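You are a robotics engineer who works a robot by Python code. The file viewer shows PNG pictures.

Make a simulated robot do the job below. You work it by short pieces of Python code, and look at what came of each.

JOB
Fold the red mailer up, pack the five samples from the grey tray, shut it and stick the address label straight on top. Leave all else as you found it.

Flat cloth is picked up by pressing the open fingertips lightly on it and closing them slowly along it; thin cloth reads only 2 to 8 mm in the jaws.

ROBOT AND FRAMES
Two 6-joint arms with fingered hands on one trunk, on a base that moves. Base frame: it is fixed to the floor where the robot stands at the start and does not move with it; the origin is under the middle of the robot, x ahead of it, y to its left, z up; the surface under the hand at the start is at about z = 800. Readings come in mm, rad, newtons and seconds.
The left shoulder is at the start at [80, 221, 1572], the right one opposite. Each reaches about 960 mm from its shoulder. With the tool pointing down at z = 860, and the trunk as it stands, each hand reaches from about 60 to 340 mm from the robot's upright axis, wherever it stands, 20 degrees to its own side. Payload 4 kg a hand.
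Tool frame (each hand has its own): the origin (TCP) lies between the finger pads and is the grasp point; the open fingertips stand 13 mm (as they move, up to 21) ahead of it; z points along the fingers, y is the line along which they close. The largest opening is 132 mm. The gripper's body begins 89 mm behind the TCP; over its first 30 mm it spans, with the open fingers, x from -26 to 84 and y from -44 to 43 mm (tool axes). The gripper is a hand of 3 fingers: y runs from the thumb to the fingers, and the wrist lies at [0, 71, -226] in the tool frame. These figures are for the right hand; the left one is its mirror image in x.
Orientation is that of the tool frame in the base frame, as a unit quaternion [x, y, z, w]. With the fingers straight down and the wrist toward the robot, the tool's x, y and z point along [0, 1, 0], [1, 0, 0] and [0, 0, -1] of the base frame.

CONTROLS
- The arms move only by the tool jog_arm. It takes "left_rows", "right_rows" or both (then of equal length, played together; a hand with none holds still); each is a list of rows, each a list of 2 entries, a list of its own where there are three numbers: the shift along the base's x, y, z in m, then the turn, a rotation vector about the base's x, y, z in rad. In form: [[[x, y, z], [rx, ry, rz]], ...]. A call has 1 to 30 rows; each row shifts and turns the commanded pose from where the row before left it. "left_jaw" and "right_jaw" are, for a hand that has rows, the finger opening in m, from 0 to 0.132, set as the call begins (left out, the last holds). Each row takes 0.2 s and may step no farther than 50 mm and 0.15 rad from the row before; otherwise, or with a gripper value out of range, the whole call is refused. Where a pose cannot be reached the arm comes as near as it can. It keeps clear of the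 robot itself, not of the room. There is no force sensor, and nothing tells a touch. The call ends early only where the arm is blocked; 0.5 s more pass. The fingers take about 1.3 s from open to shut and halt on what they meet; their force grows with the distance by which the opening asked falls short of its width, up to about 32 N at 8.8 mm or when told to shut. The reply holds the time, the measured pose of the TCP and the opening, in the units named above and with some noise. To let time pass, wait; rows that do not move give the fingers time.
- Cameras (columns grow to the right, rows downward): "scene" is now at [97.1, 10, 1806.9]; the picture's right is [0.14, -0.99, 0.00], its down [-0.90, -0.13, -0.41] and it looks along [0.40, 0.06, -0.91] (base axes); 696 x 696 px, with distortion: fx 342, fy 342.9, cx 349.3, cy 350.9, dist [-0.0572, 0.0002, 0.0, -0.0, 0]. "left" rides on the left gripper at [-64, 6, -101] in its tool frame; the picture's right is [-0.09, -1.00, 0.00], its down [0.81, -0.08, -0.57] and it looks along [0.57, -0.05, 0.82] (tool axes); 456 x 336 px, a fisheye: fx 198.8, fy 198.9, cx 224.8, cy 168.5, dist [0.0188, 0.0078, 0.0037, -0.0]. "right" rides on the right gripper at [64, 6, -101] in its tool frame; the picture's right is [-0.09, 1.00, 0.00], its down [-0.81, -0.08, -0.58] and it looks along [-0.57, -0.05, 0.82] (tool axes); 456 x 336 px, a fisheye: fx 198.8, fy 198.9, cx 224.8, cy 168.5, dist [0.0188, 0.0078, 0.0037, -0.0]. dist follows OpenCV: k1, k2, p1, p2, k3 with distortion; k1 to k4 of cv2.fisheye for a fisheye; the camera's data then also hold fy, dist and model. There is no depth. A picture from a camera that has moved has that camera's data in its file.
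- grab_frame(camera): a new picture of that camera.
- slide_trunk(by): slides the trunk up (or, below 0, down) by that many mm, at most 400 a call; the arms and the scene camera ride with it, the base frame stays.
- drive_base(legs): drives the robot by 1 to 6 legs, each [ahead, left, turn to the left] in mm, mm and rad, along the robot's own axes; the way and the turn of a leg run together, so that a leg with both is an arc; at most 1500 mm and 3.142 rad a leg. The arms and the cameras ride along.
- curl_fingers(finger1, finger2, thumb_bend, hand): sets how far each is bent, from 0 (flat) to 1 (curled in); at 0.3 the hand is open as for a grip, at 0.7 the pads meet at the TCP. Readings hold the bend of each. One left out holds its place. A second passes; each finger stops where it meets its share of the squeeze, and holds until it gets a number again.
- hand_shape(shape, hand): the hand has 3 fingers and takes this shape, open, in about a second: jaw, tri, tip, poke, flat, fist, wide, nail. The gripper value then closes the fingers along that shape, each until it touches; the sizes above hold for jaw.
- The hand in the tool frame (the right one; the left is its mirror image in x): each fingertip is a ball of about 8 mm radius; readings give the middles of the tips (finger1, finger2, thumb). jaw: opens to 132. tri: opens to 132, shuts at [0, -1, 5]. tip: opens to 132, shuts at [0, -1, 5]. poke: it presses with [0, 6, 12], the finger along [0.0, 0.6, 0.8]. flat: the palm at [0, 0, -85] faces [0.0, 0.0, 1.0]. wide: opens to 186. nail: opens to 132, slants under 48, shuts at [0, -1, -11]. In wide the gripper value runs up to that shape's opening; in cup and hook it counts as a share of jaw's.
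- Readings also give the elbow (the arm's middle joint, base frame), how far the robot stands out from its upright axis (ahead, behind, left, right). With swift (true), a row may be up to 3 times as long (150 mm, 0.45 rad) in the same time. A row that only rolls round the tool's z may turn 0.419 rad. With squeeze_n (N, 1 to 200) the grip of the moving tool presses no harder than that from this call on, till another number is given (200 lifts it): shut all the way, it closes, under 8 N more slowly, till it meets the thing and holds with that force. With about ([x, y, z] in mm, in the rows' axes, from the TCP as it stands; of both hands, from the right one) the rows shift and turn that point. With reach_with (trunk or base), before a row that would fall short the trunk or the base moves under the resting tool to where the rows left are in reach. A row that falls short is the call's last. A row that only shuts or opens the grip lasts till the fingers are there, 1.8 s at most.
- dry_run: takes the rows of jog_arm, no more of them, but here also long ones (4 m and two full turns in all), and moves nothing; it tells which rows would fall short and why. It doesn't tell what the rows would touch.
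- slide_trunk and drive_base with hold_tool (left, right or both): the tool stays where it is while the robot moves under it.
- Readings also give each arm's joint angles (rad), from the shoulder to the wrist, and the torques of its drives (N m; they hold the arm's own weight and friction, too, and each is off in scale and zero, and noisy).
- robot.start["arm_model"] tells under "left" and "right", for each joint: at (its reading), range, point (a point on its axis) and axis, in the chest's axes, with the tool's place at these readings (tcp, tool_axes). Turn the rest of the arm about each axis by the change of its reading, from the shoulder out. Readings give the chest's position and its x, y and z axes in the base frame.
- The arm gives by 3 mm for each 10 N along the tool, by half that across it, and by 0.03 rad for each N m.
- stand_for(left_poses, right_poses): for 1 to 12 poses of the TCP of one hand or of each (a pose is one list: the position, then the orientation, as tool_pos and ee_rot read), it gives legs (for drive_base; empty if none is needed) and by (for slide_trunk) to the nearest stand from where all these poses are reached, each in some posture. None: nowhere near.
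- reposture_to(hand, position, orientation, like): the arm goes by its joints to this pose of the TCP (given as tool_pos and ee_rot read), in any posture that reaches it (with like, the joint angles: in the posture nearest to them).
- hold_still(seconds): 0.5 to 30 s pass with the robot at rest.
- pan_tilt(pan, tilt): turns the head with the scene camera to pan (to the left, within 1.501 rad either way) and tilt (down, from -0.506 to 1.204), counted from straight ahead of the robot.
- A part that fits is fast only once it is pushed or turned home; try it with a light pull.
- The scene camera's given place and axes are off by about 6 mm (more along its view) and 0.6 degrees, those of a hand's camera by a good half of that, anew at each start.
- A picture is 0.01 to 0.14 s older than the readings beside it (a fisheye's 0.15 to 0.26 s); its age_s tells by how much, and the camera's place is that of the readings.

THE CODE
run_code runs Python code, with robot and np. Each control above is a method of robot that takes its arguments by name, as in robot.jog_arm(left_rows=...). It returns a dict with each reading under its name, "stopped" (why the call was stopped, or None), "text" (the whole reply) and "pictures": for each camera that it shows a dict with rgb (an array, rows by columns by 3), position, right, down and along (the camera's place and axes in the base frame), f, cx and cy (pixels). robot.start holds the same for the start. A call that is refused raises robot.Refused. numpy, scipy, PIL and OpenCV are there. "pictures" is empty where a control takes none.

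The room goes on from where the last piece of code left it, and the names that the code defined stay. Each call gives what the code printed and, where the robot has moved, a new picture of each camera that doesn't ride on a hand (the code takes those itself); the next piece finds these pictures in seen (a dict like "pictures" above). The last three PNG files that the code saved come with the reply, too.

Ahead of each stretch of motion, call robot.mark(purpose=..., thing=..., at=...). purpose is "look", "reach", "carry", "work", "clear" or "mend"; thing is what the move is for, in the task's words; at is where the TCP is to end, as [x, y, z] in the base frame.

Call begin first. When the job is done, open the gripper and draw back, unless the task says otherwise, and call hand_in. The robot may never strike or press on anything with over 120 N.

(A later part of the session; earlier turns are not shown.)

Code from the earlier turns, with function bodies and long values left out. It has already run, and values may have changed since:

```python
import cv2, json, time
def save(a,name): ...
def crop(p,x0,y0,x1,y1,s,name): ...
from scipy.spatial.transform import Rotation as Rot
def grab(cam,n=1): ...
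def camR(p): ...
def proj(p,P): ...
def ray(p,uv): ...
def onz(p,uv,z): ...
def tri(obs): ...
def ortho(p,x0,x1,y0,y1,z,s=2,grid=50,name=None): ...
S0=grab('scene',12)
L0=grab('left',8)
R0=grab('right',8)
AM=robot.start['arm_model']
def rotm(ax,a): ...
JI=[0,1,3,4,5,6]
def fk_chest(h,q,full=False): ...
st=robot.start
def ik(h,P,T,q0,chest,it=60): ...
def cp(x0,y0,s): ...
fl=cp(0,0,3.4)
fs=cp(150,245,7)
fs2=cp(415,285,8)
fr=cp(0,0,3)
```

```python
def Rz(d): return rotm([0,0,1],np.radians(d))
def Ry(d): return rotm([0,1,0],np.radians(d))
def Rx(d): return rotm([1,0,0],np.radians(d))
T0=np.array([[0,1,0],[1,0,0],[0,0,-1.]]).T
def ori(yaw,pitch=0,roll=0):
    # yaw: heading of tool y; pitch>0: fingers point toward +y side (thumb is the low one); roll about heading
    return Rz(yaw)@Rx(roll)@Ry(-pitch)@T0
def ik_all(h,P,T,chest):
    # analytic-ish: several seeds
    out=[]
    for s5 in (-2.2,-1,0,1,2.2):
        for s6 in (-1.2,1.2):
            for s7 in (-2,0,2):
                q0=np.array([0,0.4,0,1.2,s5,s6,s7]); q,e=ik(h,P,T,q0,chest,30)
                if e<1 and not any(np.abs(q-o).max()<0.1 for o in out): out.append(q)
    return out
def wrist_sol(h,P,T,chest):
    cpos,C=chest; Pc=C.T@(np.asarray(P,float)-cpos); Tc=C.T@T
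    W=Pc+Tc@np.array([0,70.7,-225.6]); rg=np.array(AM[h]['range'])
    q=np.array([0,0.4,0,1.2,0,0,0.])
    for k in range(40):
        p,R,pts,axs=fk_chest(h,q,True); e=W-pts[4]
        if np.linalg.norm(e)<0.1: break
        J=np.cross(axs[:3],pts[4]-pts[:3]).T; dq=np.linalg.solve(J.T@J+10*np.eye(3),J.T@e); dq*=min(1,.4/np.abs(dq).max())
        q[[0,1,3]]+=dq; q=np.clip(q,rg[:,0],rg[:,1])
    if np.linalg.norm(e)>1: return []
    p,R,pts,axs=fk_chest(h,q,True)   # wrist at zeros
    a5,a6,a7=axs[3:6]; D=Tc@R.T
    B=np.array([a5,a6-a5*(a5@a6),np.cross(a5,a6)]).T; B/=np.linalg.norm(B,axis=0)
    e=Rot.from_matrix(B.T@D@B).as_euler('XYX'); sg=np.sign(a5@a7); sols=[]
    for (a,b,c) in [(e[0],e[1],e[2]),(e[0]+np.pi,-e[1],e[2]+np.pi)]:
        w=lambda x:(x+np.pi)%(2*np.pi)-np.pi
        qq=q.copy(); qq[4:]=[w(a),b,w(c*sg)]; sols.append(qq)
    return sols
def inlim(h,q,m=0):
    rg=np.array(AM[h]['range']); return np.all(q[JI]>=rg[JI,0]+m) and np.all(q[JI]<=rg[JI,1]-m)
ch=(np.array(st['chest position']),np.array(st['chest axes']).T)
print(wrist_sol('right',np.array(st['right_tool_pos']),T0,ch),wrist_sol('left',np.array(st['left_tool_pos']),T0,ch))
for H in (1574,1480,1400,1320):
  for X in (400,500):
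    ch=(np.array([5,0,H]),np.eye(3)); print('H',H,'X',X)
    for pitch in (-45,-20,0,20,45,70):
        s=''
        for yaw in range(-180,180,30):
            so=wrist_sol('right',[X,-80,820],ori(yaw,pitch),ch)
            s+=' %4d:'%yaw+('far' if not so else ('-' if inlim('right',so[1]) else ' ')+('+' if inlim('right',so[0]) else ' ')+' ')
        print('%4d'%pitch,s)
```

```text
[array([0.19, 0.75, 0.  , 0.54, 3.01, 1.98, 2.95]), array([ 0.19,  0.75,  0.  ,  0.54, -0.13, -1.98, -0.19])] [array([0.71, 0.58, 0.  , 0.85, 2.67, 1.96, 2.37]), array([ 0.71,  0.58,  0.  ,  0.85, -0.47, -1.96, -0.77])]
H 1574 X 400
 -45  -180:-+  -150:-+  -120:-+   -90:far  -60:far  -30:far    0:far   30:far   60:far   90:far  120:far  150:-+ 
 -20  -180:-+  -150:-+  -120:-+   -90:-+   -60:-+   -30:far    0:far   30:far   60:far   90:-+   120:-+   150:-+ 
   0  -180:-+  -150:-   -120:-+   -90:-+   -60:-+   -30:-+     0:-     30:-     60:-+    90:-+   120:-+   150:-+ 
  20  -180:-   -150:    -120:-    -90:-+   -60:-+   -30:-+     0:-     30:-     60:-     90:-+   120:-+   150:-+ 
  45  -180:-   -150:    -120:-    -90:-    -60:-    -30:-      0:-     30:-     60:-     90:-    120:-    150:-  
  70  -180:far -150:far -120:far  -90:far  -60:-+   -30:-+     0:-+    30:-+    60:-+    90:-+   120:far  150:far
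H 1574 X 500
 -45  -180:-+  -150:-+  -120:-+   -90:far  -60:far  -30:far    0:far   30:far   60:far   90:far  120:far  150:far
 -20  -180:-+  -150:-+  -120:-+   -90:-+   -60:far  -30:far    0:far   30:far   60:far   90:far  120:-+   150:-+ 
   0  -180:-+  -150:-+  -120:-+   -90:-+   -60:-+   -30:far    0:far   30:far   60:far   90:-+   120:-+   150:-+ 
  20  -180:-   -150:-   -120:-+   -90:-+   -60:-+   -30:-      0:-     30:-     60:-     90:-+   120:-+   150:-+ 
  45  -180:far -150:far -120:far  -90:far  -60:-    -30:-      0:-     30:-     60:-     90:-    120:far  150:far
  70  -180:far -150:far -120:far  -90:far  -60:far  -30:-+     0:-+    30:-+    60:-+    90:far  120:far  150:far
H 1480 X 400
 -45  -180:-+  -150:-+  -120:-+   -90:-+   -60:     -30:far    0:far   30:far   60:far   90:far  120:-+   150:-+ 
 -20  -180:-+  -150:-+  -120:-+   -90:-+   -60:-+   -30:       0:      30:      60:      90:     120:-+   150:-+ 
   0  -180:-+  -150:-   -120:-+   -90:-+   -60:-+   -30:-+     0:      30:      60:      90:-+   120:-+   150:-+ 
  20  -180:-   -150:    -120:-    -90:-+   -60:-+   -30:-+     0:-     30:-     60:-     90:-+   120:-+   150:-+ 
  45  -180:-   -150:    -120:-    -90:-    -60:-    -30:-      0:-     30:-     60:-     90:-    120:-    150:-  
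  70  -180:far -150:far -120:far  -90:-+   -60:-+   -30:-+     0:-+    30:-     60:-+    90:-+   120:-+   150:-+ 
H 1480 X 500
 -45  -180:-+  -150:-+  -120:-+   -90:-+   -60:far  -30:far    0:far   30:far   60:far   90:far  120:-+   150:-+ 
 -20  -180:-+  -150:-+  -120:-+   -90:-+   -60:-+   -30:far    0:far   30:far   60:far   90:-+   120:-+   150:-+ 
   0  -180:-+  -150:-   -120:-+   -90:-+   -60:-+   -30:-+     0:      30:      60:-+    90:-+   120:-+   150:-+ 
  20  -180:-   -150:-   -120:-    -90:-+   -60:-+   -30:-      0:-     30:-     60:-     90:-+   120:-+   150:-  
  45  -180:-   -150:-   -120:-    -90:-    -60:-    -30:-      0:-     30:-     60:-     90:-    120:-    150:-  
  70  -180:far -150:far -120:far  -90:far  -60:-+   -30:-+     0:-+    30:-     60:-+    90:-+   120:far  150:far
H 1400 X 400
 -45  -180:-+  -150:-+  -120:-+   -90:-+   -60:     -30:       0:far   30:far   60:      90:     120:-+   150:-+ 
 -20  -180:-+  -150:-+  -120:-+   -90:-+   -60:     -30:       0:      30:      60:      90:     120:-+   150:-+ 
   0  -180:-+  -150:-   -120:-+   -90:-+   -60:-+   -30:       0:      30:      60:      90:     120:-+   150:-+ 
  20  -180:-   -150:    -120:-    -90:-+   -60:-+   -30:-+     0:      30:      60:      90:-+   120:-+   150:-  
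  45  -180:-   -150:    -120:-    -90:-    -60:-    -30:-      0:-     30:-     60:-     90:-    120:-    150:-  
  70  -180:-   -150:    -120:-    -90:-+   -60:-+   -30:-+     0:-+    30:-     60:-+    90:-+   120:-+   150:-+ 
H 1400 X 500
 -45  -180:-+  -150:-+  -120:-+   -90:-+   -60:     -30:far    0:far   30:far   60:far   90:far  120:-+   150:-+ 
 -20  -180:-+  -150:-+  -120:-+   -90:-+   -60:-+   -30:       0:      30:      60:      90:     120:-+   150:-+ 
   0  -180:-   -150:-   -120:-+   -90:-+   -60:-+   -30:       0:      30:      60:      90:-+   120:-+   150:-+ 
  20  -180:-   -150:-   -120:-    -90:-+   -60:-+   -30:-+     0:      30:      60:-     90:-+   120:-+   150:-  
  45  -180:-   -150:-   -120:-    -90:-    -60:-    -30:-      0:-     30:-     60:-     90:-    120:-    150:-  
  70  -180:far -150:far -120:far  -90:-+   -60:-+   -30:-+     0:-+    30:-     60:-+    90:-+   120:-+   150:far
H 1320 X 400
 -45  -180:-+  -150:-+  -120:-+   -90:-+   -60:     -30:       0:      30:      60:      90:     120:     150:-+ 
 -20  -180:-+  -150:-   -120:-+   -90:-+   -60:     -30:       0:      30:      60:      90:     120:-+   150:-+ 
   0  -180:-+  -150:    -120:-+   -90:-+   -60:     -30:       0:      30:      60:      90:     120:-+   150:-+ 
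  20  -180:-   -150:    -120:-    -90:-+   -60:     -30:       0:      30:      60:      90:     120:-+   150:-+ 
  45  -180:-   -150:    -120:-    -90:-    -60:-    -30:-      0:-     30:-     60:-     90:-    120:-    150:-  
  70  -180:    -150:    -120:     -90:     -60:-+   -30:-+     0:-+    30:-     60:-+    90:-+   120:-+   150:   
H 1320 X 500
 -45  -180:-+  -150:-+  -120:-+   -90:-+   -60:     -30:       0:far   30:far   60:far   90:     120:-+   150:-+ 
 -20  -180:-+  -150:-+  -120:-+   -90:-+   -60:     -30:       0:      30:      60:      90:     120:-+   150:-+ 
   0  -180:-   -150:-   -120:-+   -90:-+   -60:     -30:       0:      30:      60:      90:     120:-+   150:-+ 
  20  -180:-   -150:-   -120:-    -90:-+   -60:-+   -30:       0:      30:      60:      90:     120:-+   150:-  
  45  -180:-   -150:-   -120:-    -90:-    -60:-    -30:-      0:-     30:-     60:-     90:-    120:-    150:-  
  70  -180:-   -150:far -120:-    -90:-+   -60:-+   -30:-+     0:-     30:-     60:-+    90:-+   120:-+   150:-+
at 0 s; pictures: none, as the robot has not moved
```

```python
for z in (950,1000,1050,1100):
    t=onz(S0,np.array([(395,209),(533,213)]),z); print(z,t.round(),np.linalg.norm(t[0]-t[1]))
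print(onz(S0,np.array([(240,432),(445,438)]),20))
keys=[('right',(-165,-60,25),ori(0,45)),('right',(-165,-60,25),ori(0,30)),('right',(-15,-60,75),ori(0,45)),('left',(25,50,12),ori(-90,35)),
('left',(175,190,25),ori(-90,45)),('left',(175,190,25),ori(-60,45)),('left',(130,110,80),Ry(-60)@ori(-90,90)),('left',(20,110,70),Ry(-110)@ori(-90,100)),
('left',(0,290,25),ori(-90,45)),('left',(0,200,150),ori(-90,60)),('left',(0,118,40),ori(-90,0)),('right',(-85,-260,25),ori(0,45)),('right',(-85,-260,25),ori(45,45))]
for X0,H in [(430,1400),(480,1400),(480,1450),(480,1340),(535,1400)]:
    print(X0,H); ch=(np.array([5,0,H]),np.eye(3))
    for h,p,T in keys:
        so=wrist_sol(h,np.array(p)+[X0,0,800],T,ch)
        print('  ',h,p,'far' if not so else (so[1],inlim(h,so[1])))
```

```text
950 [[1021.  -16.  950.]
 [1081. -492.  950.]] 479.5512087039626
1000 [[ 967.  -15. 1000.]
 [1024. -463. 1000.]] 451.5694600341084
1050 [[ 913.  -13. 1050.]
 [ 966. -433. 1050.]] 423.58771136425406
1100 [[ 859.  -12. 1100.]
 [ 909. -404. 1100.]] 395.6059626943998
[[ 348.82  621.43   20.  ]
 [ 469.06 -438.04   20.  ]]
430 1400
   right (-165, -60, 25) (array([-1.14, -0.55,  0.  ,  2.16, -0.08, -1.57,  1.14]), np.True_)
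   right (-165, -60, 25) (array([-0.89, -0.47,  0.  ,  2.17,  0.14, -1.81,  0.91]), np.True_)
   right (-15, -60, 75) (array([-0.62, -0.27,  0.  ,  2.11, -0.05, -1.77,  0.61]), np.True_)
   left (25, 50, 12) (array([-0.26,  0.01,  0.  ,  1.7 , -0.08, -1.74, -1.33]), np.True_)
   left (175, 190, 25) (array([ 0.15,  0.42,  0.  ,  1.14,  0.09, -1.58, -1.72]), np.True_)
   left (175, 190, 25) (array([ 0.14,  0.25,  0.  ,  1.39,  0.08, -1.61, -1.18]), np.True_)
   left (130, 110, 80) (array([ 0.27,  0.2 ,  0.  ,  1.1 ,  1.32, -1.15, -2.88]), np.True_)
   left (20, 110, 70) (array([ 0.35,  0.07,  0.  ,  1.1 ,  1.79, -1.51,  2.41]), np.True_)
   left (0, 290, 25) (array([ 0.48,  0.03,  0.  ,  1.67,  0.08, -1.74, -2.03]), np.True_)
   left (0, 200, 150) (array([ 0.38,  0.02,  0.  ,  1.94,  0.37, -2.07, -1.79]), np.False_)
   left (0, 118, 40) (array([-0.46,  0.02,  0.  ,  1.77, -0.7 , -2.04, -1.36]), np.False_)
   right (-85, -260, 25) (array([ 0.24, -0.61,  0.  ,  2.18,  0.02, -1.49, -0.24]), np.True_)
   right (-85, -260, 25) (array([ 0.56, -0.44,  0.  ,  2.09,  0.08, -1.63, -1.34]), np.True_)
480 1400
   right (-165, -60, 25) (array([-0.92, -0.48,  0.  ,  2.12, -0.07, -1.58,  0.91]), np.True_)
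   right (-165, -60, 25) (array([-0.73, -0.37,  0.  ,  2.1 ,  0.12, -1.87,  0.75]), np.True_)
   right (-15, -60, 75) (array([-0.53, -0.16,  0.  ,  2.01, -0.04, -1.78,  0.52]), np.True_)
   left (25, 50, 12) (array([-0.23,  0.14,  0.  ,  1.54, -0.08, -1.71, -1.35]), np.True_)
   left (175, 190, 25) (array([ 0.14,  0.61,  0.  ,  0.84,  0.09, -1.46, -1.72]), np.True_)
   left (175, 190, 25) (array([ 0.12,  0.4 ,  0.  ,  1.17,  0.08, -1.54, -1.17]), np.True_)
   left (130, 110, 80) (array([ 0.24,  0.37,  0.  ,  0.85,  1.37, -1.11, -2.95]), np.True_)
   left (20, 110, 70) (array([ 0.31,  0.22,  0.  ,  0.9 ,  1.81, -1.48,  2.36]), np.True_)
   left (0, 290, 25) (array([ 0.42,  0.15,  0.  ,  1.53,  0.08, -1.71, -1.98]), np.True_)
   left (0, 200, 150) (array([ 0.34,  0.14,  0.  ,  1.8 ,  0.37, -2.03, -1.76]), np.False_)
   left (0, 118, 40) (array([-0.41,  0.15,  0.  ,  1.62, -0.7 , -1.98, -1.38]), np.True_)
   right (-85, -260, 25) (array([ 0.19, -0.47,  0.  ,  2.11,  0.01, -1.56, -0.19]), np.True_)
   right (-85, -260, 25) (array([ 0.46, -0.32,  0.  ,  2.  ,  0.08, -1.66, -1.23]), np.True_)
480 1450
   right (-165, -60, 25) (array([-0.92, -0.47,  0.  ,  1.96, -0.07, -1.44,  0.92]), np.True_)
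   right (-165, -60, 25) (array([-0.73, -0.37,  0.  ,  1.96,  0.12, -1.72,  0.74]), np.True_)
   right (-15, -60, 75) (array([-0.53, -0.17,  0.  ,  1.88, -0.04, -1.64,  0.53]), np.True_)
   left (25, 50, 12) (array([-0.23,  0.15,  0.  ,  1.38, -0.08, -1.56, -1.34]), np.True_)
   left (175, 190, 25) (array([ 0.14,  0.71,  0.  ,  0.49,  0.09, -1.22, -1.74]), np.True_)
   left (175, 190, 25) (array([ 0.12,  0.43,  0.  ,  0.97,  0.08, -1.38, -1.19]), np.True_)
   left (130, 110, 80) (array([ 0.24,  0.61,  0.  ,  0.26,  1.55, -1.07,  2.93]), np.True_)
   left (20, 110, 70) (array([ 0.31,  0.44,  0.  ,  0.34,  1.82, -1.56,  2.03]), np.True_)
   left (0, 290, 25) (array([ 0.42,  0.16,  0.  ,  1.37,  0.08, -1.57, -2.  ]), np.True_)
   left (0, 200, 150) (array([ 0.34,  0.12,  0.  ,  1.68,  0.35, -1.9 , -1.81]), np.True_)
   left (0, 118, 40) (array([-0.41,  0.14,  0.  ,  1.48, -0.66, -1.87, -1.28]), np.True_)
   right (-85, -260, 25) (array([ 0.19, -0.46,  0.  ,  1.95,  0.02, -1.42, -0.19]), np.True_)
   right (-85, -260, 25) (array([ 0.46, -0.31,  0.  ,  1.85,  0.08, -1.52, -1.24]), np.True_)
480 1340
   right (-165, -60, 25) (array([-0.92, -0.47,  0.  ,  2.29, -0.07, -1.76,  0.9 ]), np.True_)
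   right (-165, -60, 25) (array([-0.73, -0.34,  0.  ,  2.26,  0.13, -2.05,  0.78]), np.False_)
   right (-15, -60, 75) (array([-0.53, -0.11,  0.  ,  2.15, -0.05, -1.97,  0.51]), np.True_)
   left (25, 50, 12) (array([-0.23,  0.16,  0.  ,  1.7 , -0.09, -1.88, -1.37]), np.True_)
   left (175, 190, 25) (array([ 0.14,  0.57,  0.  ,  1.07,  0.09, -1.66, -1.7 ]), np.True_)
   left (175, 190, 25) (array([ 0.12,  0.4 ,  0.  ,  1.35,  0.08, -1.72, -1.16]), np.True_)
   left (130, 110, 80) (array([ 0.24,  0.3 ,  0.  ,  1.15,  1.27, -1.17, -2.72]), np.True_)
   left (20, 110, 70) (array([ 0.31,  0.13,  0.  ,  1.21,  1.78, -1.43,  2.58]), np.True_)
   left (0, 290, 25) (array([ 0.42,  0.16,  0.  ,  1.68,  0.08, -1.88, -1.97]), np.True_)
   left (0, 200, 150) (array([ 0.34,  0.2 ,  0.  ,  1.91,  0.41, -2.19, -1.68]), np.False_)
   left (0, 118, 40) (array([-0.41,  0.17,  0.  ,  1.76, -0.76, -2.11, -1.51]), np.False_)
   right (-85, -260, 25) (array([ 0.19, -0.46,  0.  ,  2.28,  0.02, -1.73, -0.18]), np.True_)
   right (-85, -260, 25) (array([ 0.46, -0.3 ,  0.  ,  2.17,  0.08, -1.84, -1.22]), np.True_)
535 1400
   right (-165, -60, 25) (array([-0.73, -0.38,  0.  ,  2.05, -0.06, -1.61,  0.73]), np.True_)
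   right (-165, -60, 25) (array([-0.6 , -0.25,  0.  ,  2.01,  0.1 , -1.91,  0.63]), np.True_)
   right (-15, -60, 75) (array([-0.46, -0.03,  0.  ,  1.88, -0.04, -1.78,  0.45]), np.True_)
   left (25, 50, 12) (array([-0.2 ,  0.29,  0.  ,  1.34, -0.08, -1.65, -1.37]), np.True_)
   left (175, 190, 25) far
   left (175, 190, 25) (array([ 0.11,  0.6 ,  0.  ,  0.85,  0.08, -1.42, -1.17]), np.True_)
   left (130, 110, 80) far
   left (20, 110, 70) (array([ 0.27,  0.46,  0.  ,  0.52,  1.84, -1.48,  2.22]), np.True_)
   left (0, 290, 25) (array([ 0.38,  0.29,  0.  ,  1.33,  0.08, -1.66, -1.94]), np.True_)
   left (0, 200, 150) (array([ 0.3 ,  0.28,  0.  ,  1.62,  0.36, -1.98, -1.74]), np.True_)
   left (0, 118, 40) (array([-0.36,  0.28,  0.  ,  1.43, -0.69, -1.92, -1.39]), np.True_)
   right (-85, -260, 25) (array([ 0.15, -0.32,  0.  ,  2.01,  0.01, -1.6 , -0.15]), np.True_)
   right (-85, -260, 25) (array([ 0.38, -0.18,  0.  ,  1.89,  0.08, -1.68, -1.15]), np.True_)
at 0 s; pictures: none, as the robot has not moved
```

```python
LAST=dict(robot.start)
def meas(h,r=None):
    r=r or LAST; return np.array(r[h+'_tool_pos'],float),Rot.from_quat(r[h+'_ee_rot']).as_matrix()
def chest(r=None):
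    r=r or LAST; return (np.array(r['chest position'],float),np.array(r['chest axes']).T)
CMD={h:meas(h) for h in ('left','right')}
def upd(r):
    for k,v in r.items():
        if k!='pictures': LAST[k]=v
    return r
def sync(*hs):
    for h in (hs or ('left','right')): CMD[h]=meas(h)
def interp(A,B,u):
    rv=Rot.from_matrix(B[1]@A[1].T).as_rotvec()
    return (A[0]+(B[0]-A[0])*u, Rot.from_rotvec(rv*u).as_matrix()@A[1])
def plan(left=None,right=None,step=35,astep=0.12,ease=True,start=None):
    W={h:[(start or CMD)[h]]+[(np.array(p,float),T) for p,T in w] for h,w in (('left',left),('right',right)) if w}
    n=max(len(w) for w in W.values())
    for h in W: W[h]+= [W[h][-1]]*(n-len(W[h]))
    steps=step if np.ndim(step) else [step]*(n-1)
    s=[max(max(np.linalg.norm(w[i+1][0]-w[i][0])/steps[i], np.linalg.norm(Rot.from_matrix(w[i+1][1]@w[i][1].T).as_rotvec())/astep) for w in W.values())+1e-6 for i in range(n-1)]
    cs=np.r_[0,np.cumsum(s)]; tot=cs[-1]
    N=max(1,int(np.ceil(tot+(1.0 if ease and tot>1.5 else 0)-1e-3)))
    v=np.ones(N)
    if ease and N>2: v[0]=v[-1]=0.5
    us=np.cumsum(v)/v.sum()*tot; out={}
    for h,w in W.items():
        o=[]
        for u in us:
            i=min(np.searchsorted(cs,u-1e-9)-1,n-2); i=max(i,0); o.append(interp(w[i],w[i+1],min(1,(u-cs[i])/s[i])))
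        out[h]=o
    return out
def torows(h,poses,st=None):
    prev=st or CMD[h]; rows=[]
    for P,T in poses:
        rows.append([list(map(float,(P-prev[0])/1000)),list(map(float,Rot.from_matrix(T@prev[1].T).as_rotvec()))]); prev=(P,T)
    return rows
def check(pl,verbose=True,ch=None,q0=None):
    ok=True
    for h,poses in pl.items():
        q=np.array((q0 or {}).get(h,LAST[h+'_joint angles']),float); qs=[]; es=[]
        for P,T in poses:
            q,e=ik(h,P,T,q,ch or chest()); qs.append(q); es.append(e)
        qs=np.array(qs); bad=[(i,round(e)) for i,e in enumerate(es) if e>2]
        if verbose: print(h,len(poses),'rows; q end',qs[-1][JI],'min',qs.min(0)[JI],'max',qs.max(0)[JI],'maxdq %.2f'%(np.abs(np.diff(qs,axis=0)).max() if len(qs)>1 else 0),'BAD' if bad else '',bad or '')
        ok&=not bad
    return ok
def dry(pl):
    kw={h+'_rows':torows(h,p[:30] if len(p)<=30 else [p[int(i)] for i in np.linspace(0,len(p)-1,30)]) for h,p in pl.items()}
    print(robot.dry_run(**kw)['text'])
def report(hs=('left','right')):
    for h in hs:
        P,T=meas(h); d=P-CMD[h][0]; rv=np.degrees(Rot.from_matrix(T@CMD[h][1].T).as_rotvec())
        print(h,'box',tobox(P).round(1),'err',(BR.T@d).round(1),'rot',(BR.T@rv).round(1),'w',LAST[h+'_gripper_width'],'tq',np.array(LAST[h+'_joint torques'])[JI])
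def run(pl,lj=None,rj=None,quiet=False,**kw):
    N=len(next(iter(pl.values()))); i=0; nch=int(np.ceil(N/30)); size=int(np.ceil(N/nch))
    while i<N:
        a={h+'_rows':torows(h,p[i:i+size]) for h,p in pl.items()}
        if i==0:
            if lj is not None: a['left_jaw']=lj/1000
            if rj is not None: a['right_jaw']=rj/1000
        r=upd(robot.jog_arm(**a,**kw))
        if r['stopped']:
            print('STOPPED',r['stopped']); print(r['text']); sync(*pl.keys()); return False
        for h,p in pl.items(): CMD[h]=p[min(i+size,N)-1]
        i+=size
    if not quiet: report(tuple(pl.keys()))
    return True
BO=np.array([527.4,105.2,800.]); BR=Rz(16.3)
def tobox(P): return (np.asarray(P,float)-BO)@BR
def B(p): return BO+np.asarray(p,float)@BR.T
def BP(p,T): return (B(p),BR@T)
# ready poses in the robot's present frame (it then drives and sinks 124 mm)
Rready=(np.array([480-190,-60,800+124+75.]),ori(0,40))
Lready=(np.array([480+25,70,800+124+90.]),ori(-90,35))
pl=plan(left=[Lready],right=[Rready],step=40)
check(pl); dry(pl)
```

```text
left 15 rows; q end [-0.18  0.14  1.63 -0.09 -1.79 -1.41] min [-0.18  0.09  0.95 -0.47 -2.01 -1.41] max [ 0.69  0.53  1.68 -0.09 -1.79 -0.82] maxdq 0.16 BAD [(2, 8), (3, 10), (4, 10), (5, 8), (6, 4)]
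right 15 rows; q end [-0.93 -0.49  2.15 -0.   -1.66  0.93] min [-0.93 -0.49  0.75 -0.12 -2.01 -0.19] max [ 0.17  0.64  2.15  0.07 -1.66  0.93] maxdq 0.28 BAD [(0, 20), (1, 51), (2, 66), (3, 70), (4, 68), (5, 59), (6, 45), (7, 27), (8, 6)]
left hand would fall short: row 2, 3, 4 (row 2: joint 5 at its end (1 is at the shoulder); short by 11.0 mm and 0.035 rad; another posture of the arm reaches the last pose; with reach_with the robot looks for a place from which the rows are in reach)
right hand would fall short: row 1, 2, 3, 4, 5, 6, 7, 8, 9, 10, 11, 12, 13, 14, 15 (row 1: joint 5 at its end (1 is at the shoulder); short by 14.0 mm and 0.017 rad; another posture of the arm reaches the last pose; with reach_with the robot looks for a place from which the rows are in reach)
left fingertips at the last pose, as now bent (base frame): [[491.0, 7.0, 1054.0], [515.0, 7.0, 1054.0], [503.0, 129.0, 969.0]]
right fingertips at the last pose, as now bent (base frame): [[348.0, -48.0, 1045.0], [348.0, -72.0, 1045.0], [233.0, -60.0, 949.0]]
at 0 s; pictures: scene
```

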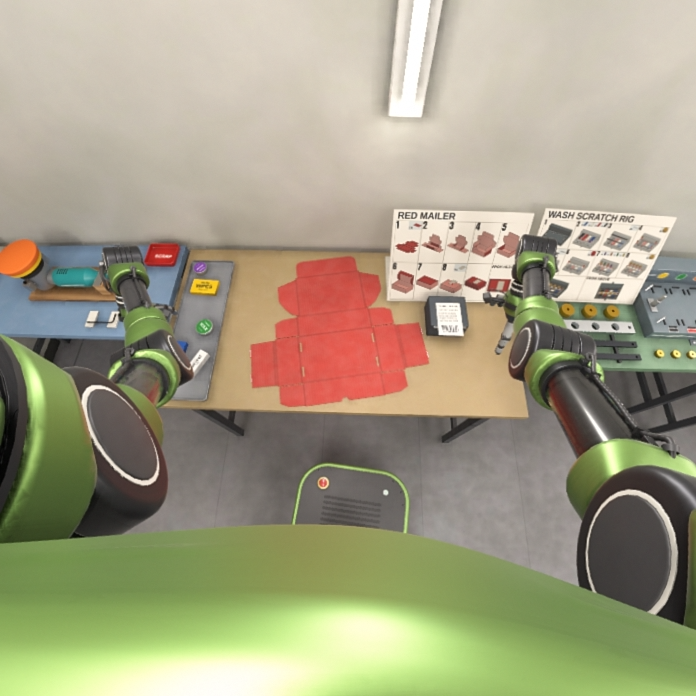

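```python
def fkb(h,q,ch=None):
    ch=ch or chest(); P,T=fk_chest(h,q); return ch[1]@P+ch[0],ch[1]@T
def viaq(h,goal,n=8,start=None,q0=None):
    A=start or CMD[h]; q=np.array(LAST[h+'_joint angles'] if q0 is None else q0,float); qa,_=ik(h,*A,q,chest())
    so=[s for s in wrist_sol(h,*goal,chest()) if inlim(h,s)]; qb=min(so,key=lambda s:np.abs(s-qa).sum())
    out=[fkb(h,qa+(qb-qa)*u) for u in np.linspace(0,1,n+1)[1:-1]]
    return out+[goal]
pl=plan(left=viaq('left',Lready),right=viaq('right',Rready),step=42)
check(pl); dry(pl)
for h in pl: print(np.array([p for p,T in pl[h]]).round().T)
```

```text
left 16 rows; q end [-0.18  0.14  1.63 -0.09 -1.79 -1.41] min [-0.18  0.14  0.88 -0.46 -1.95 -1.41] max [ 0.68  0.56  1.63 -0.09 -1.79 -0.79] maxdq 0.06  
right 16 rows; q end [-0.93 -0.49  2.15 -0.   -1.66  0.93] min [-0.93 -0.49  0.61 -0.12 -1.98 -0.16] max [ 0.15  0.7   2.15 -0.   -1.66  0.93] maxdq 0.12  
every row is in reach
left fingertips at the last pose, as now bent (base frame): [[491.0, 7.0, 1054.0], [515.0, 7.0, 1054.0], [503.0, 129.0, 969.0]]
right fingertips at the last pose, as now bent (base frame): [[348.0, -48.0, 1044.0], [348.0, -72.0, 1044.0], [233.0, -60.0, 949.0]]
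[[ 455.  479.  500.  519.  533.  547.  554.  561.  562.  562.  557.  551.  540.  528.  513.  505.]
 [ 577.  546.  513.  478.  442.  405.  367.  330.  292.  255.  219.  183.  149.  117.   86.   70.]
 [ 970.  968.  968.  967.  968.  969.  972.  974.  978.  982.  987.  992.  998. 1004. 1011. 1014.]]
[[ 601.  598.  590.  579.  563.  544.  520.  496.  469.  441.  412.  384.  356.  329.  303.  290.]
 [-315. -280. -246. -213. -183. -153. -130. -107.  -91.  -76.  -66.  -59.  -56.  -56.  -59.  -60.]
 [ 963.  946.  932.  921.  913.  907.  906.  905.  910.  916.  926.  938.  953.  970.  989.  999.]]
at 0 s; pictures: scene
```

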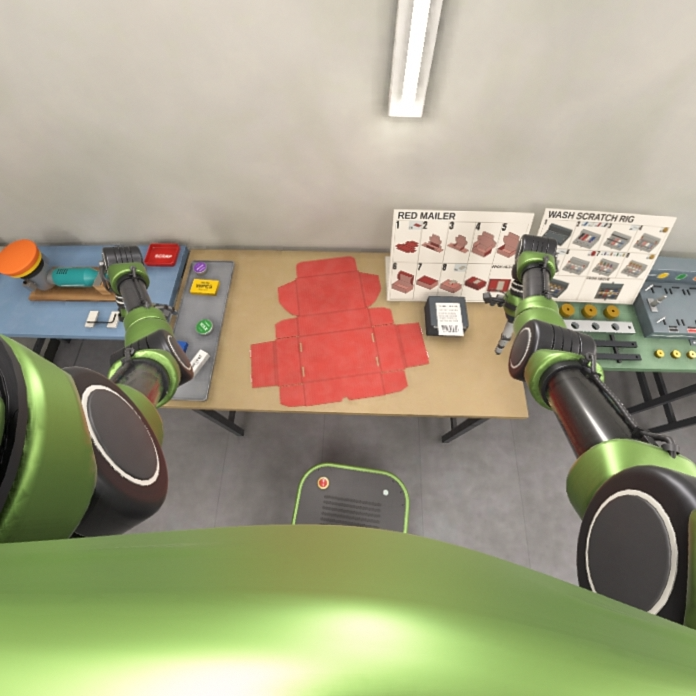

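```python
lw=viaq('left',Lready,n=4)
rw=[(np.array([555,-290,972.]),ori(0,16)),(np.array([470,-215,978.]),ori(0,27)),(np.array([380,-135,988.]),ori(0,35)),Rready]
pl=plan(left=lw,right=rw,step=42)
if check(pl):
    robot.mark(purpose='reach',thing='red mailer',at=list(B((-190,-60,75))))
    upd(robot.hand_shape(shape='nail',hand='right'))
    run(pl,lj=0,rj=40)
    print(LAST['text'])
    R1=grab('right',4); L1=grab('left',4)
    crop(R1,0,0,456,336,3,'a.png'); crop(L1,0,0,456,336,3,'b.png')
```

```text
left 15 rows; q end [-0.18  0.14  1.63 -0.09 -1.79 -1.41] min [-0.18  0.14  0.89 -0.46 -1.96 -1.41] max [ 0.68  0.56  1.63 -0.09 -1.79 -0.8 ] maxdq 0.08  
right 15 rows; q end [-0.93 -0.49  2.15 -0.   -1.66  0.93] min [-0.93 -0.49  0.74 -0.12 -2.01 -0.2 ] max [ 0.18  0.65  2.15  0.03 -1.66  0.93] maxdq 0.27 BAD [(0, 12), (1, 27), (2, 26), (3, 16), (4, 12), (5, 2)]
at 0 s; pictures: none, as the robot has not moved
```

```python
rw=[(np.array([575,-305,955.]),ori(0,20)),(np.array([480,-225,958.]),ori(0,32)),(np.array([380,-135,980.]),ori(0,38)),Rready]
pl=plan(left=lw,right=rw,step=42)
check(pl); dry(pl)
```

```text
left 15 rows; q end [-0.18  0.14  1.63 -0.09 -1.79 -1.41] min [-0.18  0.14  0.89 -0.46 -1.96 -1.41] max [ 0.68  0.56  1.63 -0.09 -1.79 -0.8 ] maxdq 0.08  
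right 15 rows; q end [-0.93 -0.49  2.15 -0.   -1.66  0.93] min [-0.93 -0.49  0.72 -0.12 -2.01 -0.2 ] max [ 0.18  0.66  2.15  0.02 -1.65  0.93] maxdq 0.24 BAD [(0, 4), (1, 4)]
right hand would fall short: row 1, 2, 3, 4, 5, 6, 7, 8, 9, 10, 11, 12, 13, 14, 15 (row 1: joint 5 at its end (1 is at the shoulder); short by 5.0 mm and 0.035 rad; another posture of the arm reaches the last pose; with reach_with the robot looks for a place from which the rows are in reach)
left fingertips at the last pose, as now bent (base frame): [[491.0, 7.0, 1054.0], [515.0, 7.0, 1054.0], [503.0, 129.0, 969.0]]
right fingertips at the last pose, as now bent (base frame): [[348.0, -48.0, 1044.0], [348.0, -72.0, 1044.0], [233.0, -61.0, 949.0]]
at 0 s; pictures: scene
```

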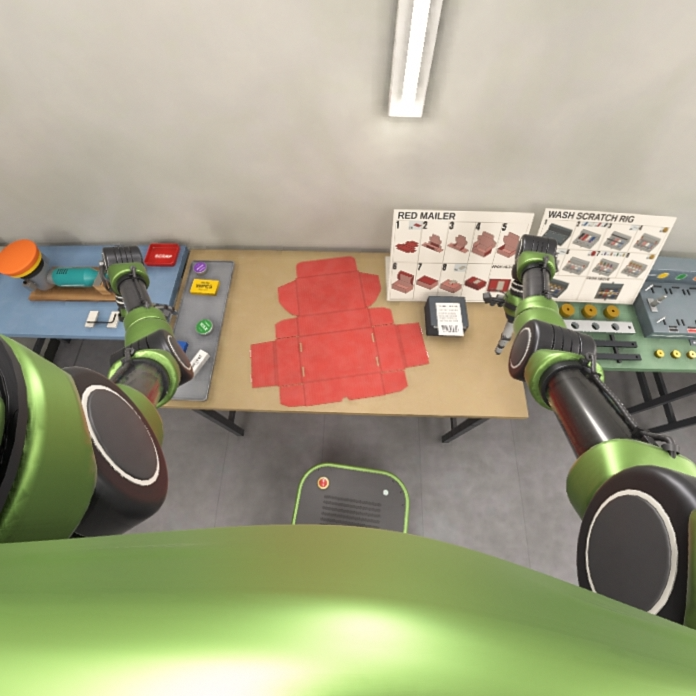

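```python
rw=[(np.array([597,-315,955.]),ori(0,20)),(np.array([490,-232,955.]),ori(0,33)),(np.array([380,-135,978.]),ori(0,38)),Rready]
pl=plan(left=lw,right=rw,step=42)
def dryok(pl):
    kw={h+'_rows':torows(h,p[:30] if len(p)<=30 else [p[int(i)] for i in np.linspace(0,len(p)-1,30)]) for h,p in pl.items()}
    t=robot.dry_run(**kw)['text']; ok=t.startswith('every row')
    if not ok: print(t)
    return ok
check(pl)
if dryok(pl):
    robot.mark(purpose='reach',thing='red mailer',at=[float(v) for v in B((-190,-60,75))])
    upd(robot.hand_shape(shape='nail',hand='right'))
    run(pl,lj=0,rj=40)
    print(LAST['text'])
    R1=grab('right',4); L1=grab('left',4)
    crop(R1,0,0,456,336,3,'a.png'); crop(L1,0,0,456,336,3,'b.png')
```

```text
left 16 rows; q end [-0.18  0.14  1.63 -0.09 -1.79 -1.41] min [-0.18  0.14  0.89 -0.46 -1.96 -1.41] max [ 0.68  0.56  1.63 -0.09 -1.79 -0.8 ] maxdq 0.07  
right 16 rows; q end [-0.93 -0.49  2.15 -0.   -1.66  0.93] min [-0.93 -0.49  0.68 -0.12 -2.   -0.2 ] max [ 0.19  0.68  2.15  0.01 -1.65  0.93] maxdq 0.20  
left box [-33.  -26.8 215.1] err [-1.6  0.7  1.1] rot [-0.1  0.2 -0.3] w 7.9 tq [-0.53 10.58  7.06 -0.17 -0.16 -0.15]
right box [-278.3  -89.5  201.3] err [-4.1  2.4  2.3] rot [-0.  -0.   0.1] w 40.1 tq [ 0.73 -2.33  8.99 -0.02  0.16  0.16]
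clock: 5.5
left_tool_pos: [503.3, 70.2, 1015.1]
left_ee_rot: [0.953, -0.002, -0.002, 0.302]
left_gripper_width: 7.9
left_shape: jaw
left_bend: [0.66, 0.66, 0.69]
left_fingertips: [[-12.5, 13.3, 5.2], [12.0, 14.9, 6.0], [0.4, -12.2, 4.2]]
left_joint angles: [-0.182, 0.133, 0.0, 1.653, -0.084, -1.799, -1.41]
left_joint torques: [-0.53, 10.58, 1.04, 7.06, -0.17, -0.16, -0.15]
left_elbow: [167.9, 204.9, 1203.9]
right_tool_pos: [285.4, -58.8, 1001.3]
right_ee_rot: [0.664, 0.665, 0.242, 0.242]
right_gripper_width: 40.1
right_shape: nail
right_bend: [0.62, 0.62, 0.48]
right_fingertips: [[12.1, 28.0, -10.9], [-11.6, 27.6, -10.5], [0.4, -28.9, -11.4]]
right_joint angles: [-0.96, -0.499, 0.0, 2.164, -0.002, -1.665, 0.958]
right_joint torques: [0.73, -2.33, 0.29, 8.99, -0.02, 0.16, 0.16]
right_elbow: [-5.7, -340.2, 1227.4]
left joints allow a turn about the tool's z of: [1.571, -0.349]
right joints allow a turn about the tool's z of: [1.571, -0.698]
trunk travel left (down, up): [-825.0, 15.0]
robot x, y, heading: [1.1, 1.3, -0.004]
stands out: [549.0, 290.0, 304.0, 418.0]
chest position: [3.1, 0.6, 1572.1]
chest axes: [[1.0, 0.0, -0.0013], [0.0, 1.0, 0.0001], [0.0013, -0.0001, 1.0]]
head pan, tilt: [0.141, 1.148]
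at 6 s; pictures: scene, a.png, b.png
```

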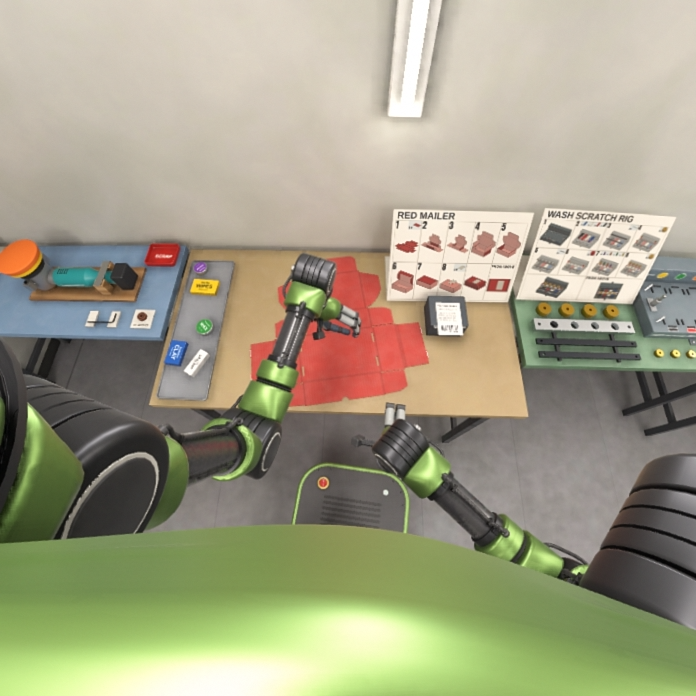

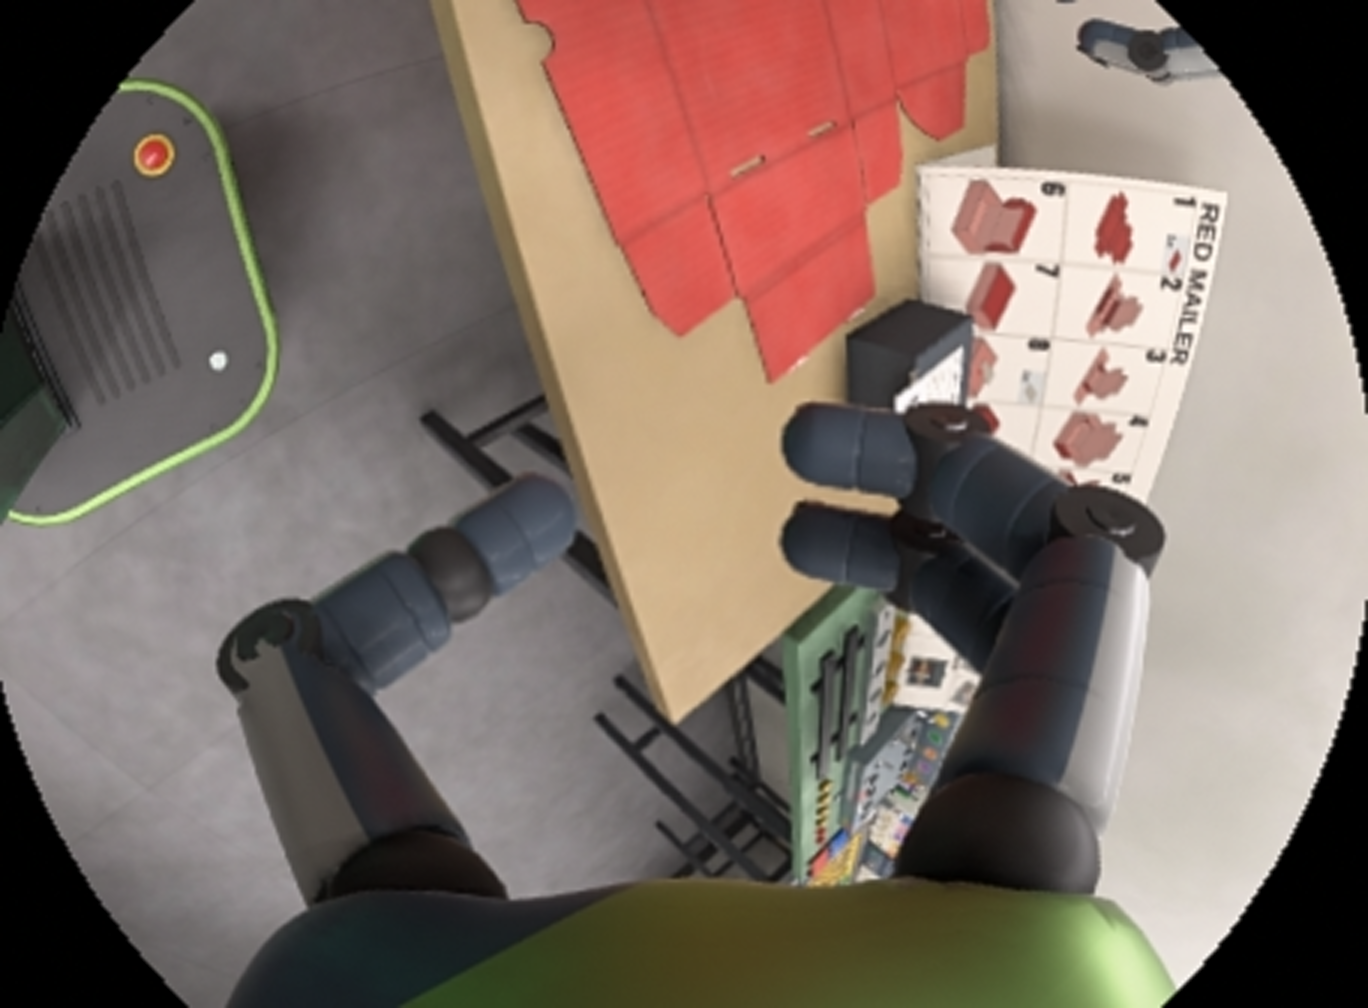

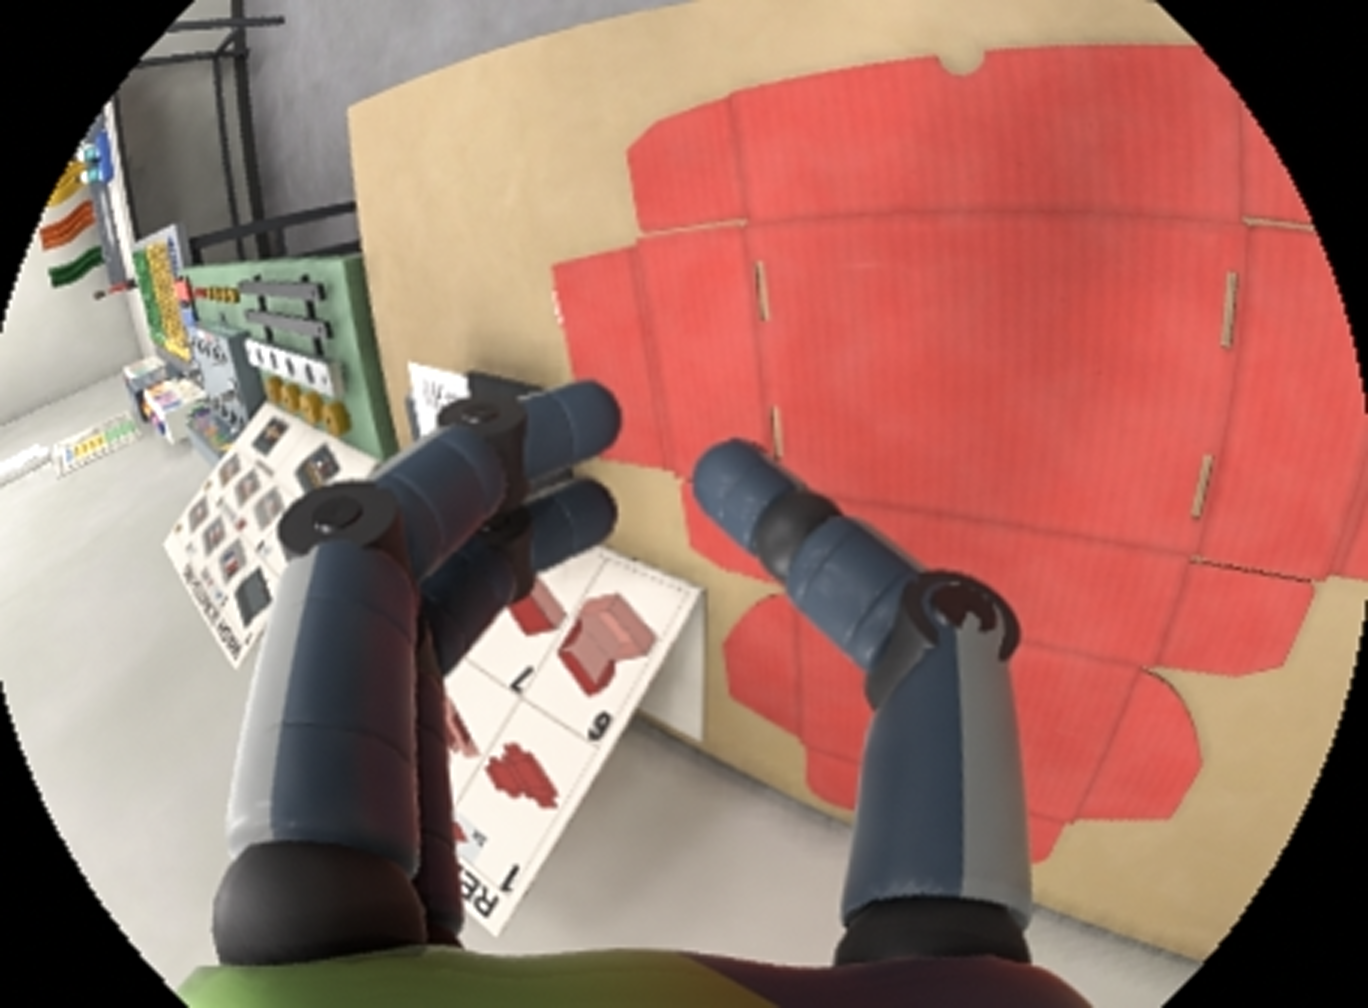

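```python
def toolview(p,h,xplane,name=None,s=6,pose=None):
    P,T=pose or meas(h); ys=np.arange(-100,100,1/s); zs=np.arange(-110,30,1/s)
    Z,Y=np.meshgrid(zs,ys,indexing='ij'); Q=np.stack([np.full_like(Y,xplane),Y,Z],-1)@T.T+P
    uv=proj(p,Q).astype(np.float32); im=cv2.remap(p['rgb'],uv[...,0],uv[...,1],cv2.INTER_CUBIC)
    for y in range(-100,100,10):
        for z in range(-110,30,10):
            cv2.circle(im,(int((y+100)*s),int((z+110)*s)),1,(0,255,255),-1)
        cv2.putText(im,str(y),(int((y+100)*s)-10,12),0,0.4,(255,255,0),1)
    for z in range(-100,30,10): cv2.putText(im,str(z),(0,int((z+110)*s)+4),0,0.4,(255,255,0),1)
    if name: save(im,name)
    return im
a=toolview(R1,'right',12); b=toolview(R1,'right',0)
save(np.hstack([b[:,:600],a[:,600:]]),'a.png')
a=toolview(L1,'left',-12); b=toolview(L1,'left',0)
save(np.hstack([b[:,:600],a[:,600:]]),'b.png')
def bortho(p,a0,a1,b0,b1,z=0,s=2,grid=50,name=None):
    q=dict(p); q['position']=tobox(p['position'])
    for k in ('right','down','along'): q[k]=np.asarray(p[k])@BR
    return ortho(q,a0,a1,b0,b1,z,s,grid,name)
S1=grab('scene',8)
bortho(L1,-180,260,-300,220,1.5,2.6,name='c.png');
```

```text
at 6 s; pictures: a.png, b.png, c.png
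```

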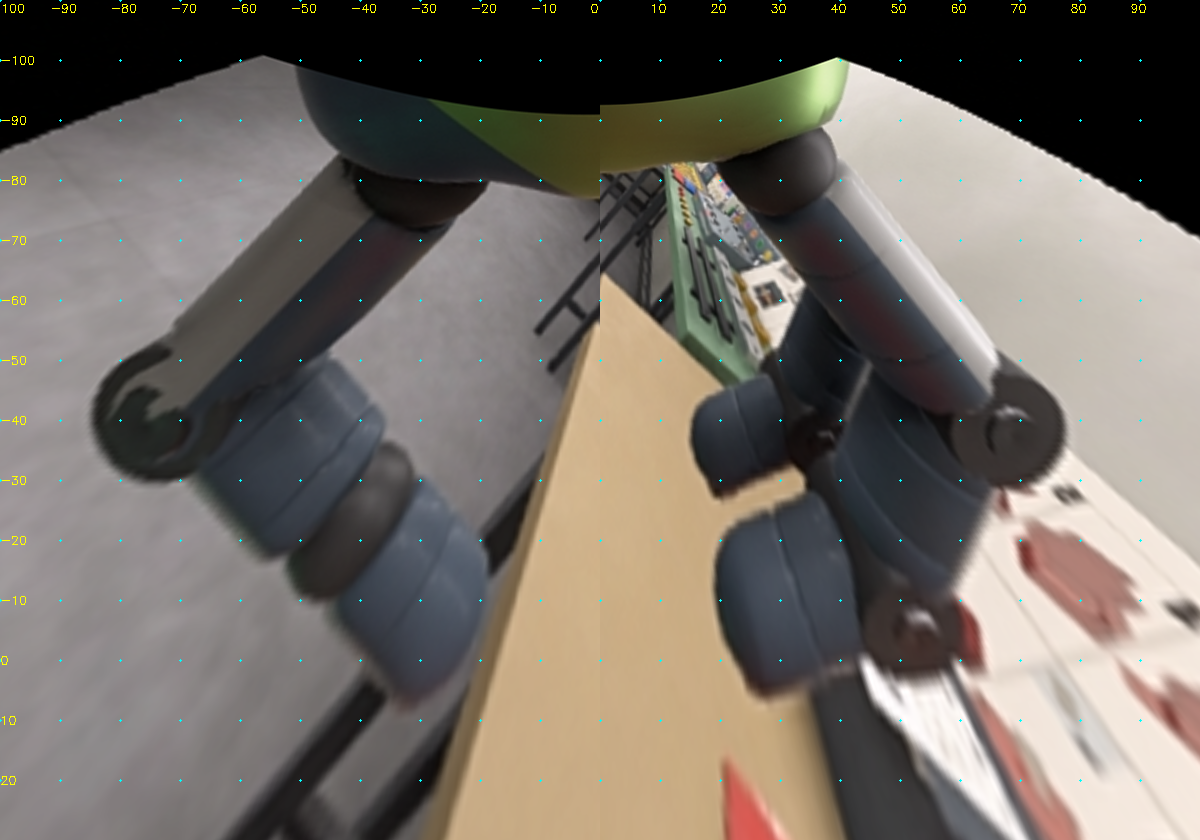

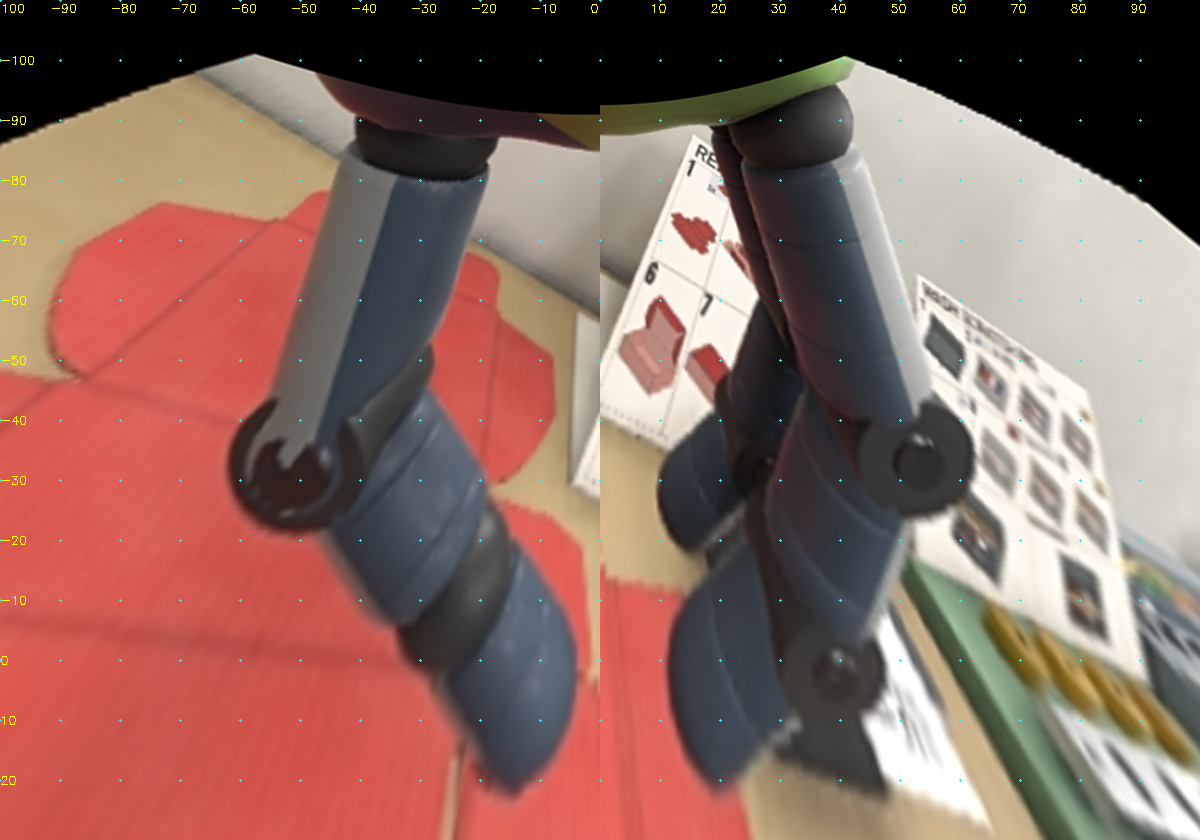

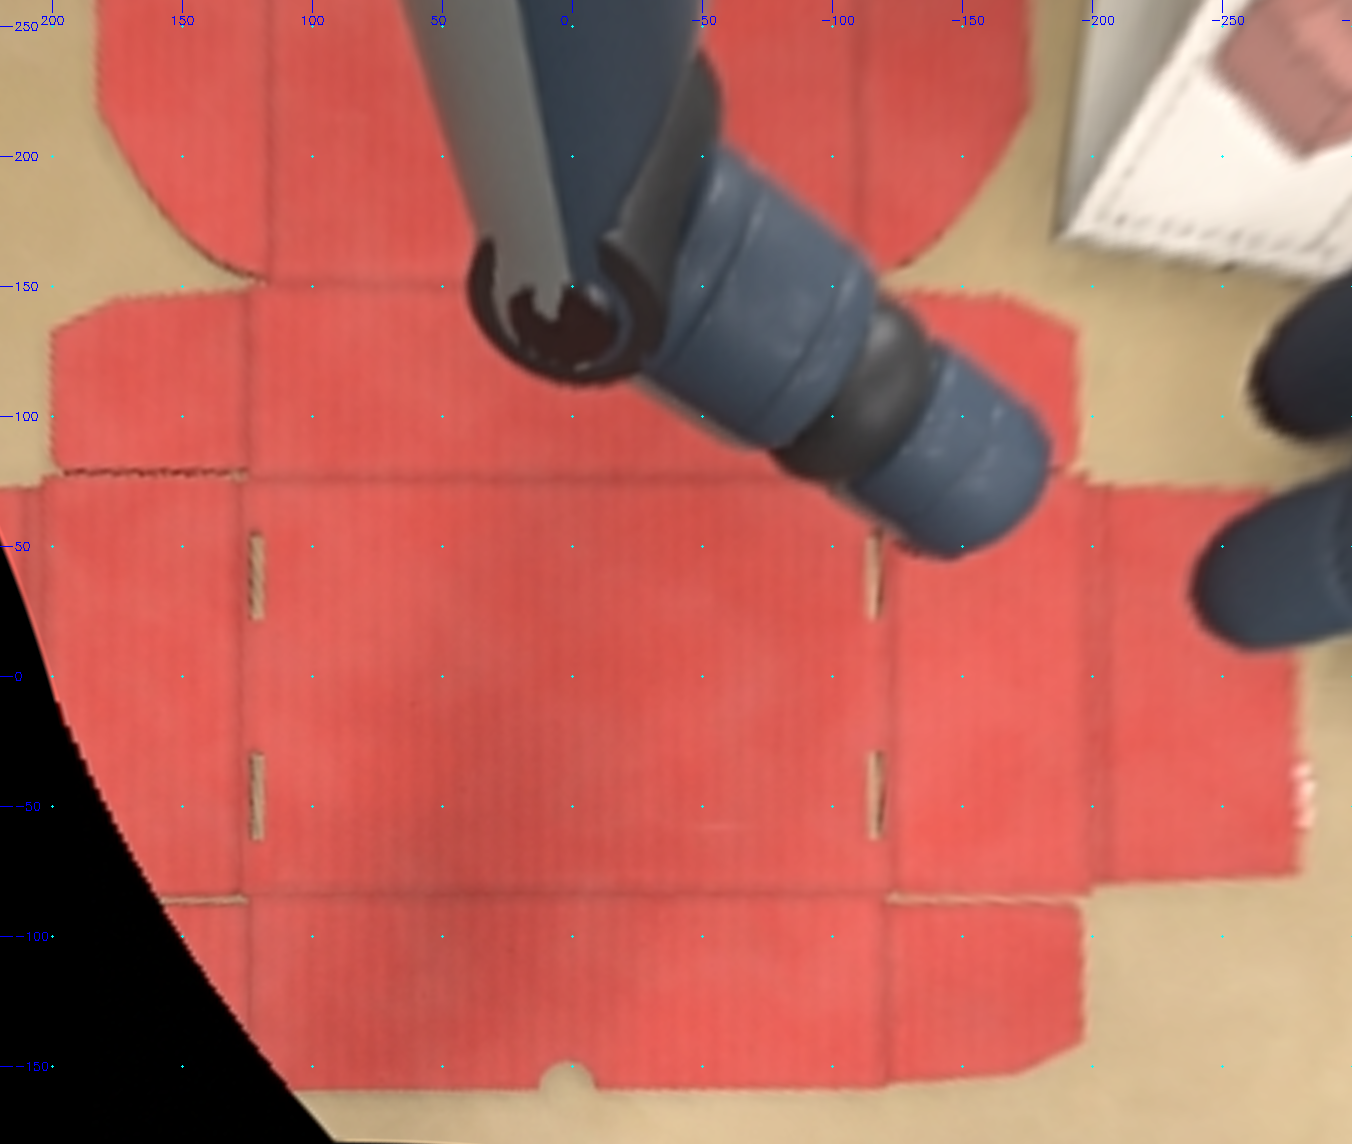

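```python
def drive_to(x,y,hd,**kw):
    x0,y0,h0=LAST['robot x, y, heading']; th=np.radians(hd)-h0
    d=rotm([0,0,1],-h0-th/2)@np.array([x-x0,y-y0,0]); k=1 if abs(th)<1e-4 else (th/2)/np.sin(th/2)
    r=upd(robot.drive_base(legs=[[float(d[0]*k),float(d[1]*k),float(th)]],**kw)); print(r['stopped'],r['robot x, y, heading']); return r
def mark(purpose,thing,at): robot.mark(purpose=purpose,thing=thing,at=[float(v) for v in at])
mark('reach','red mailer',B((-190,-60,200)))
drive_to(66.6,-29.5,16.3); sync(); report()
print(LAST['left_fingertips'],LAST['chest position'])
S2=grab('scene',8); L2=grab('left',4); R2=grab('right',4)
bortho(L2,-180,260,-300,220,1.5,2.4,name='a.png'); bortho(R2,-180,260,-300,220,1.5,2.4,name='b.png'); bortho(S2,-180,260,-300,220,1.5,2.4,name='c.png');
```

```text
None [64.9, -34.9, 0.287]
left box [ 20.4  71.3 215.9] err [0. 0. 0.] rot [0. 0. 0.] w 0.0 tq [ 0.32 11.48  6.61 -0.26  0.   -0.15]
right box [-197.   -59.   201.1] err [0. 0. 0.] rot [0. 0. 0.] w 40.1 tq [ 2.1  -1.15  8.8   0.07  0.    0.09]
[[-11.6, 0.3, 1.9], [12.1, -0.1, 2.1], [0.4, 2.3, -1.4]] [65.4, -30.2, 1571.2]
at 8 s; pictures: scene, a.png, b.png, c.png
```

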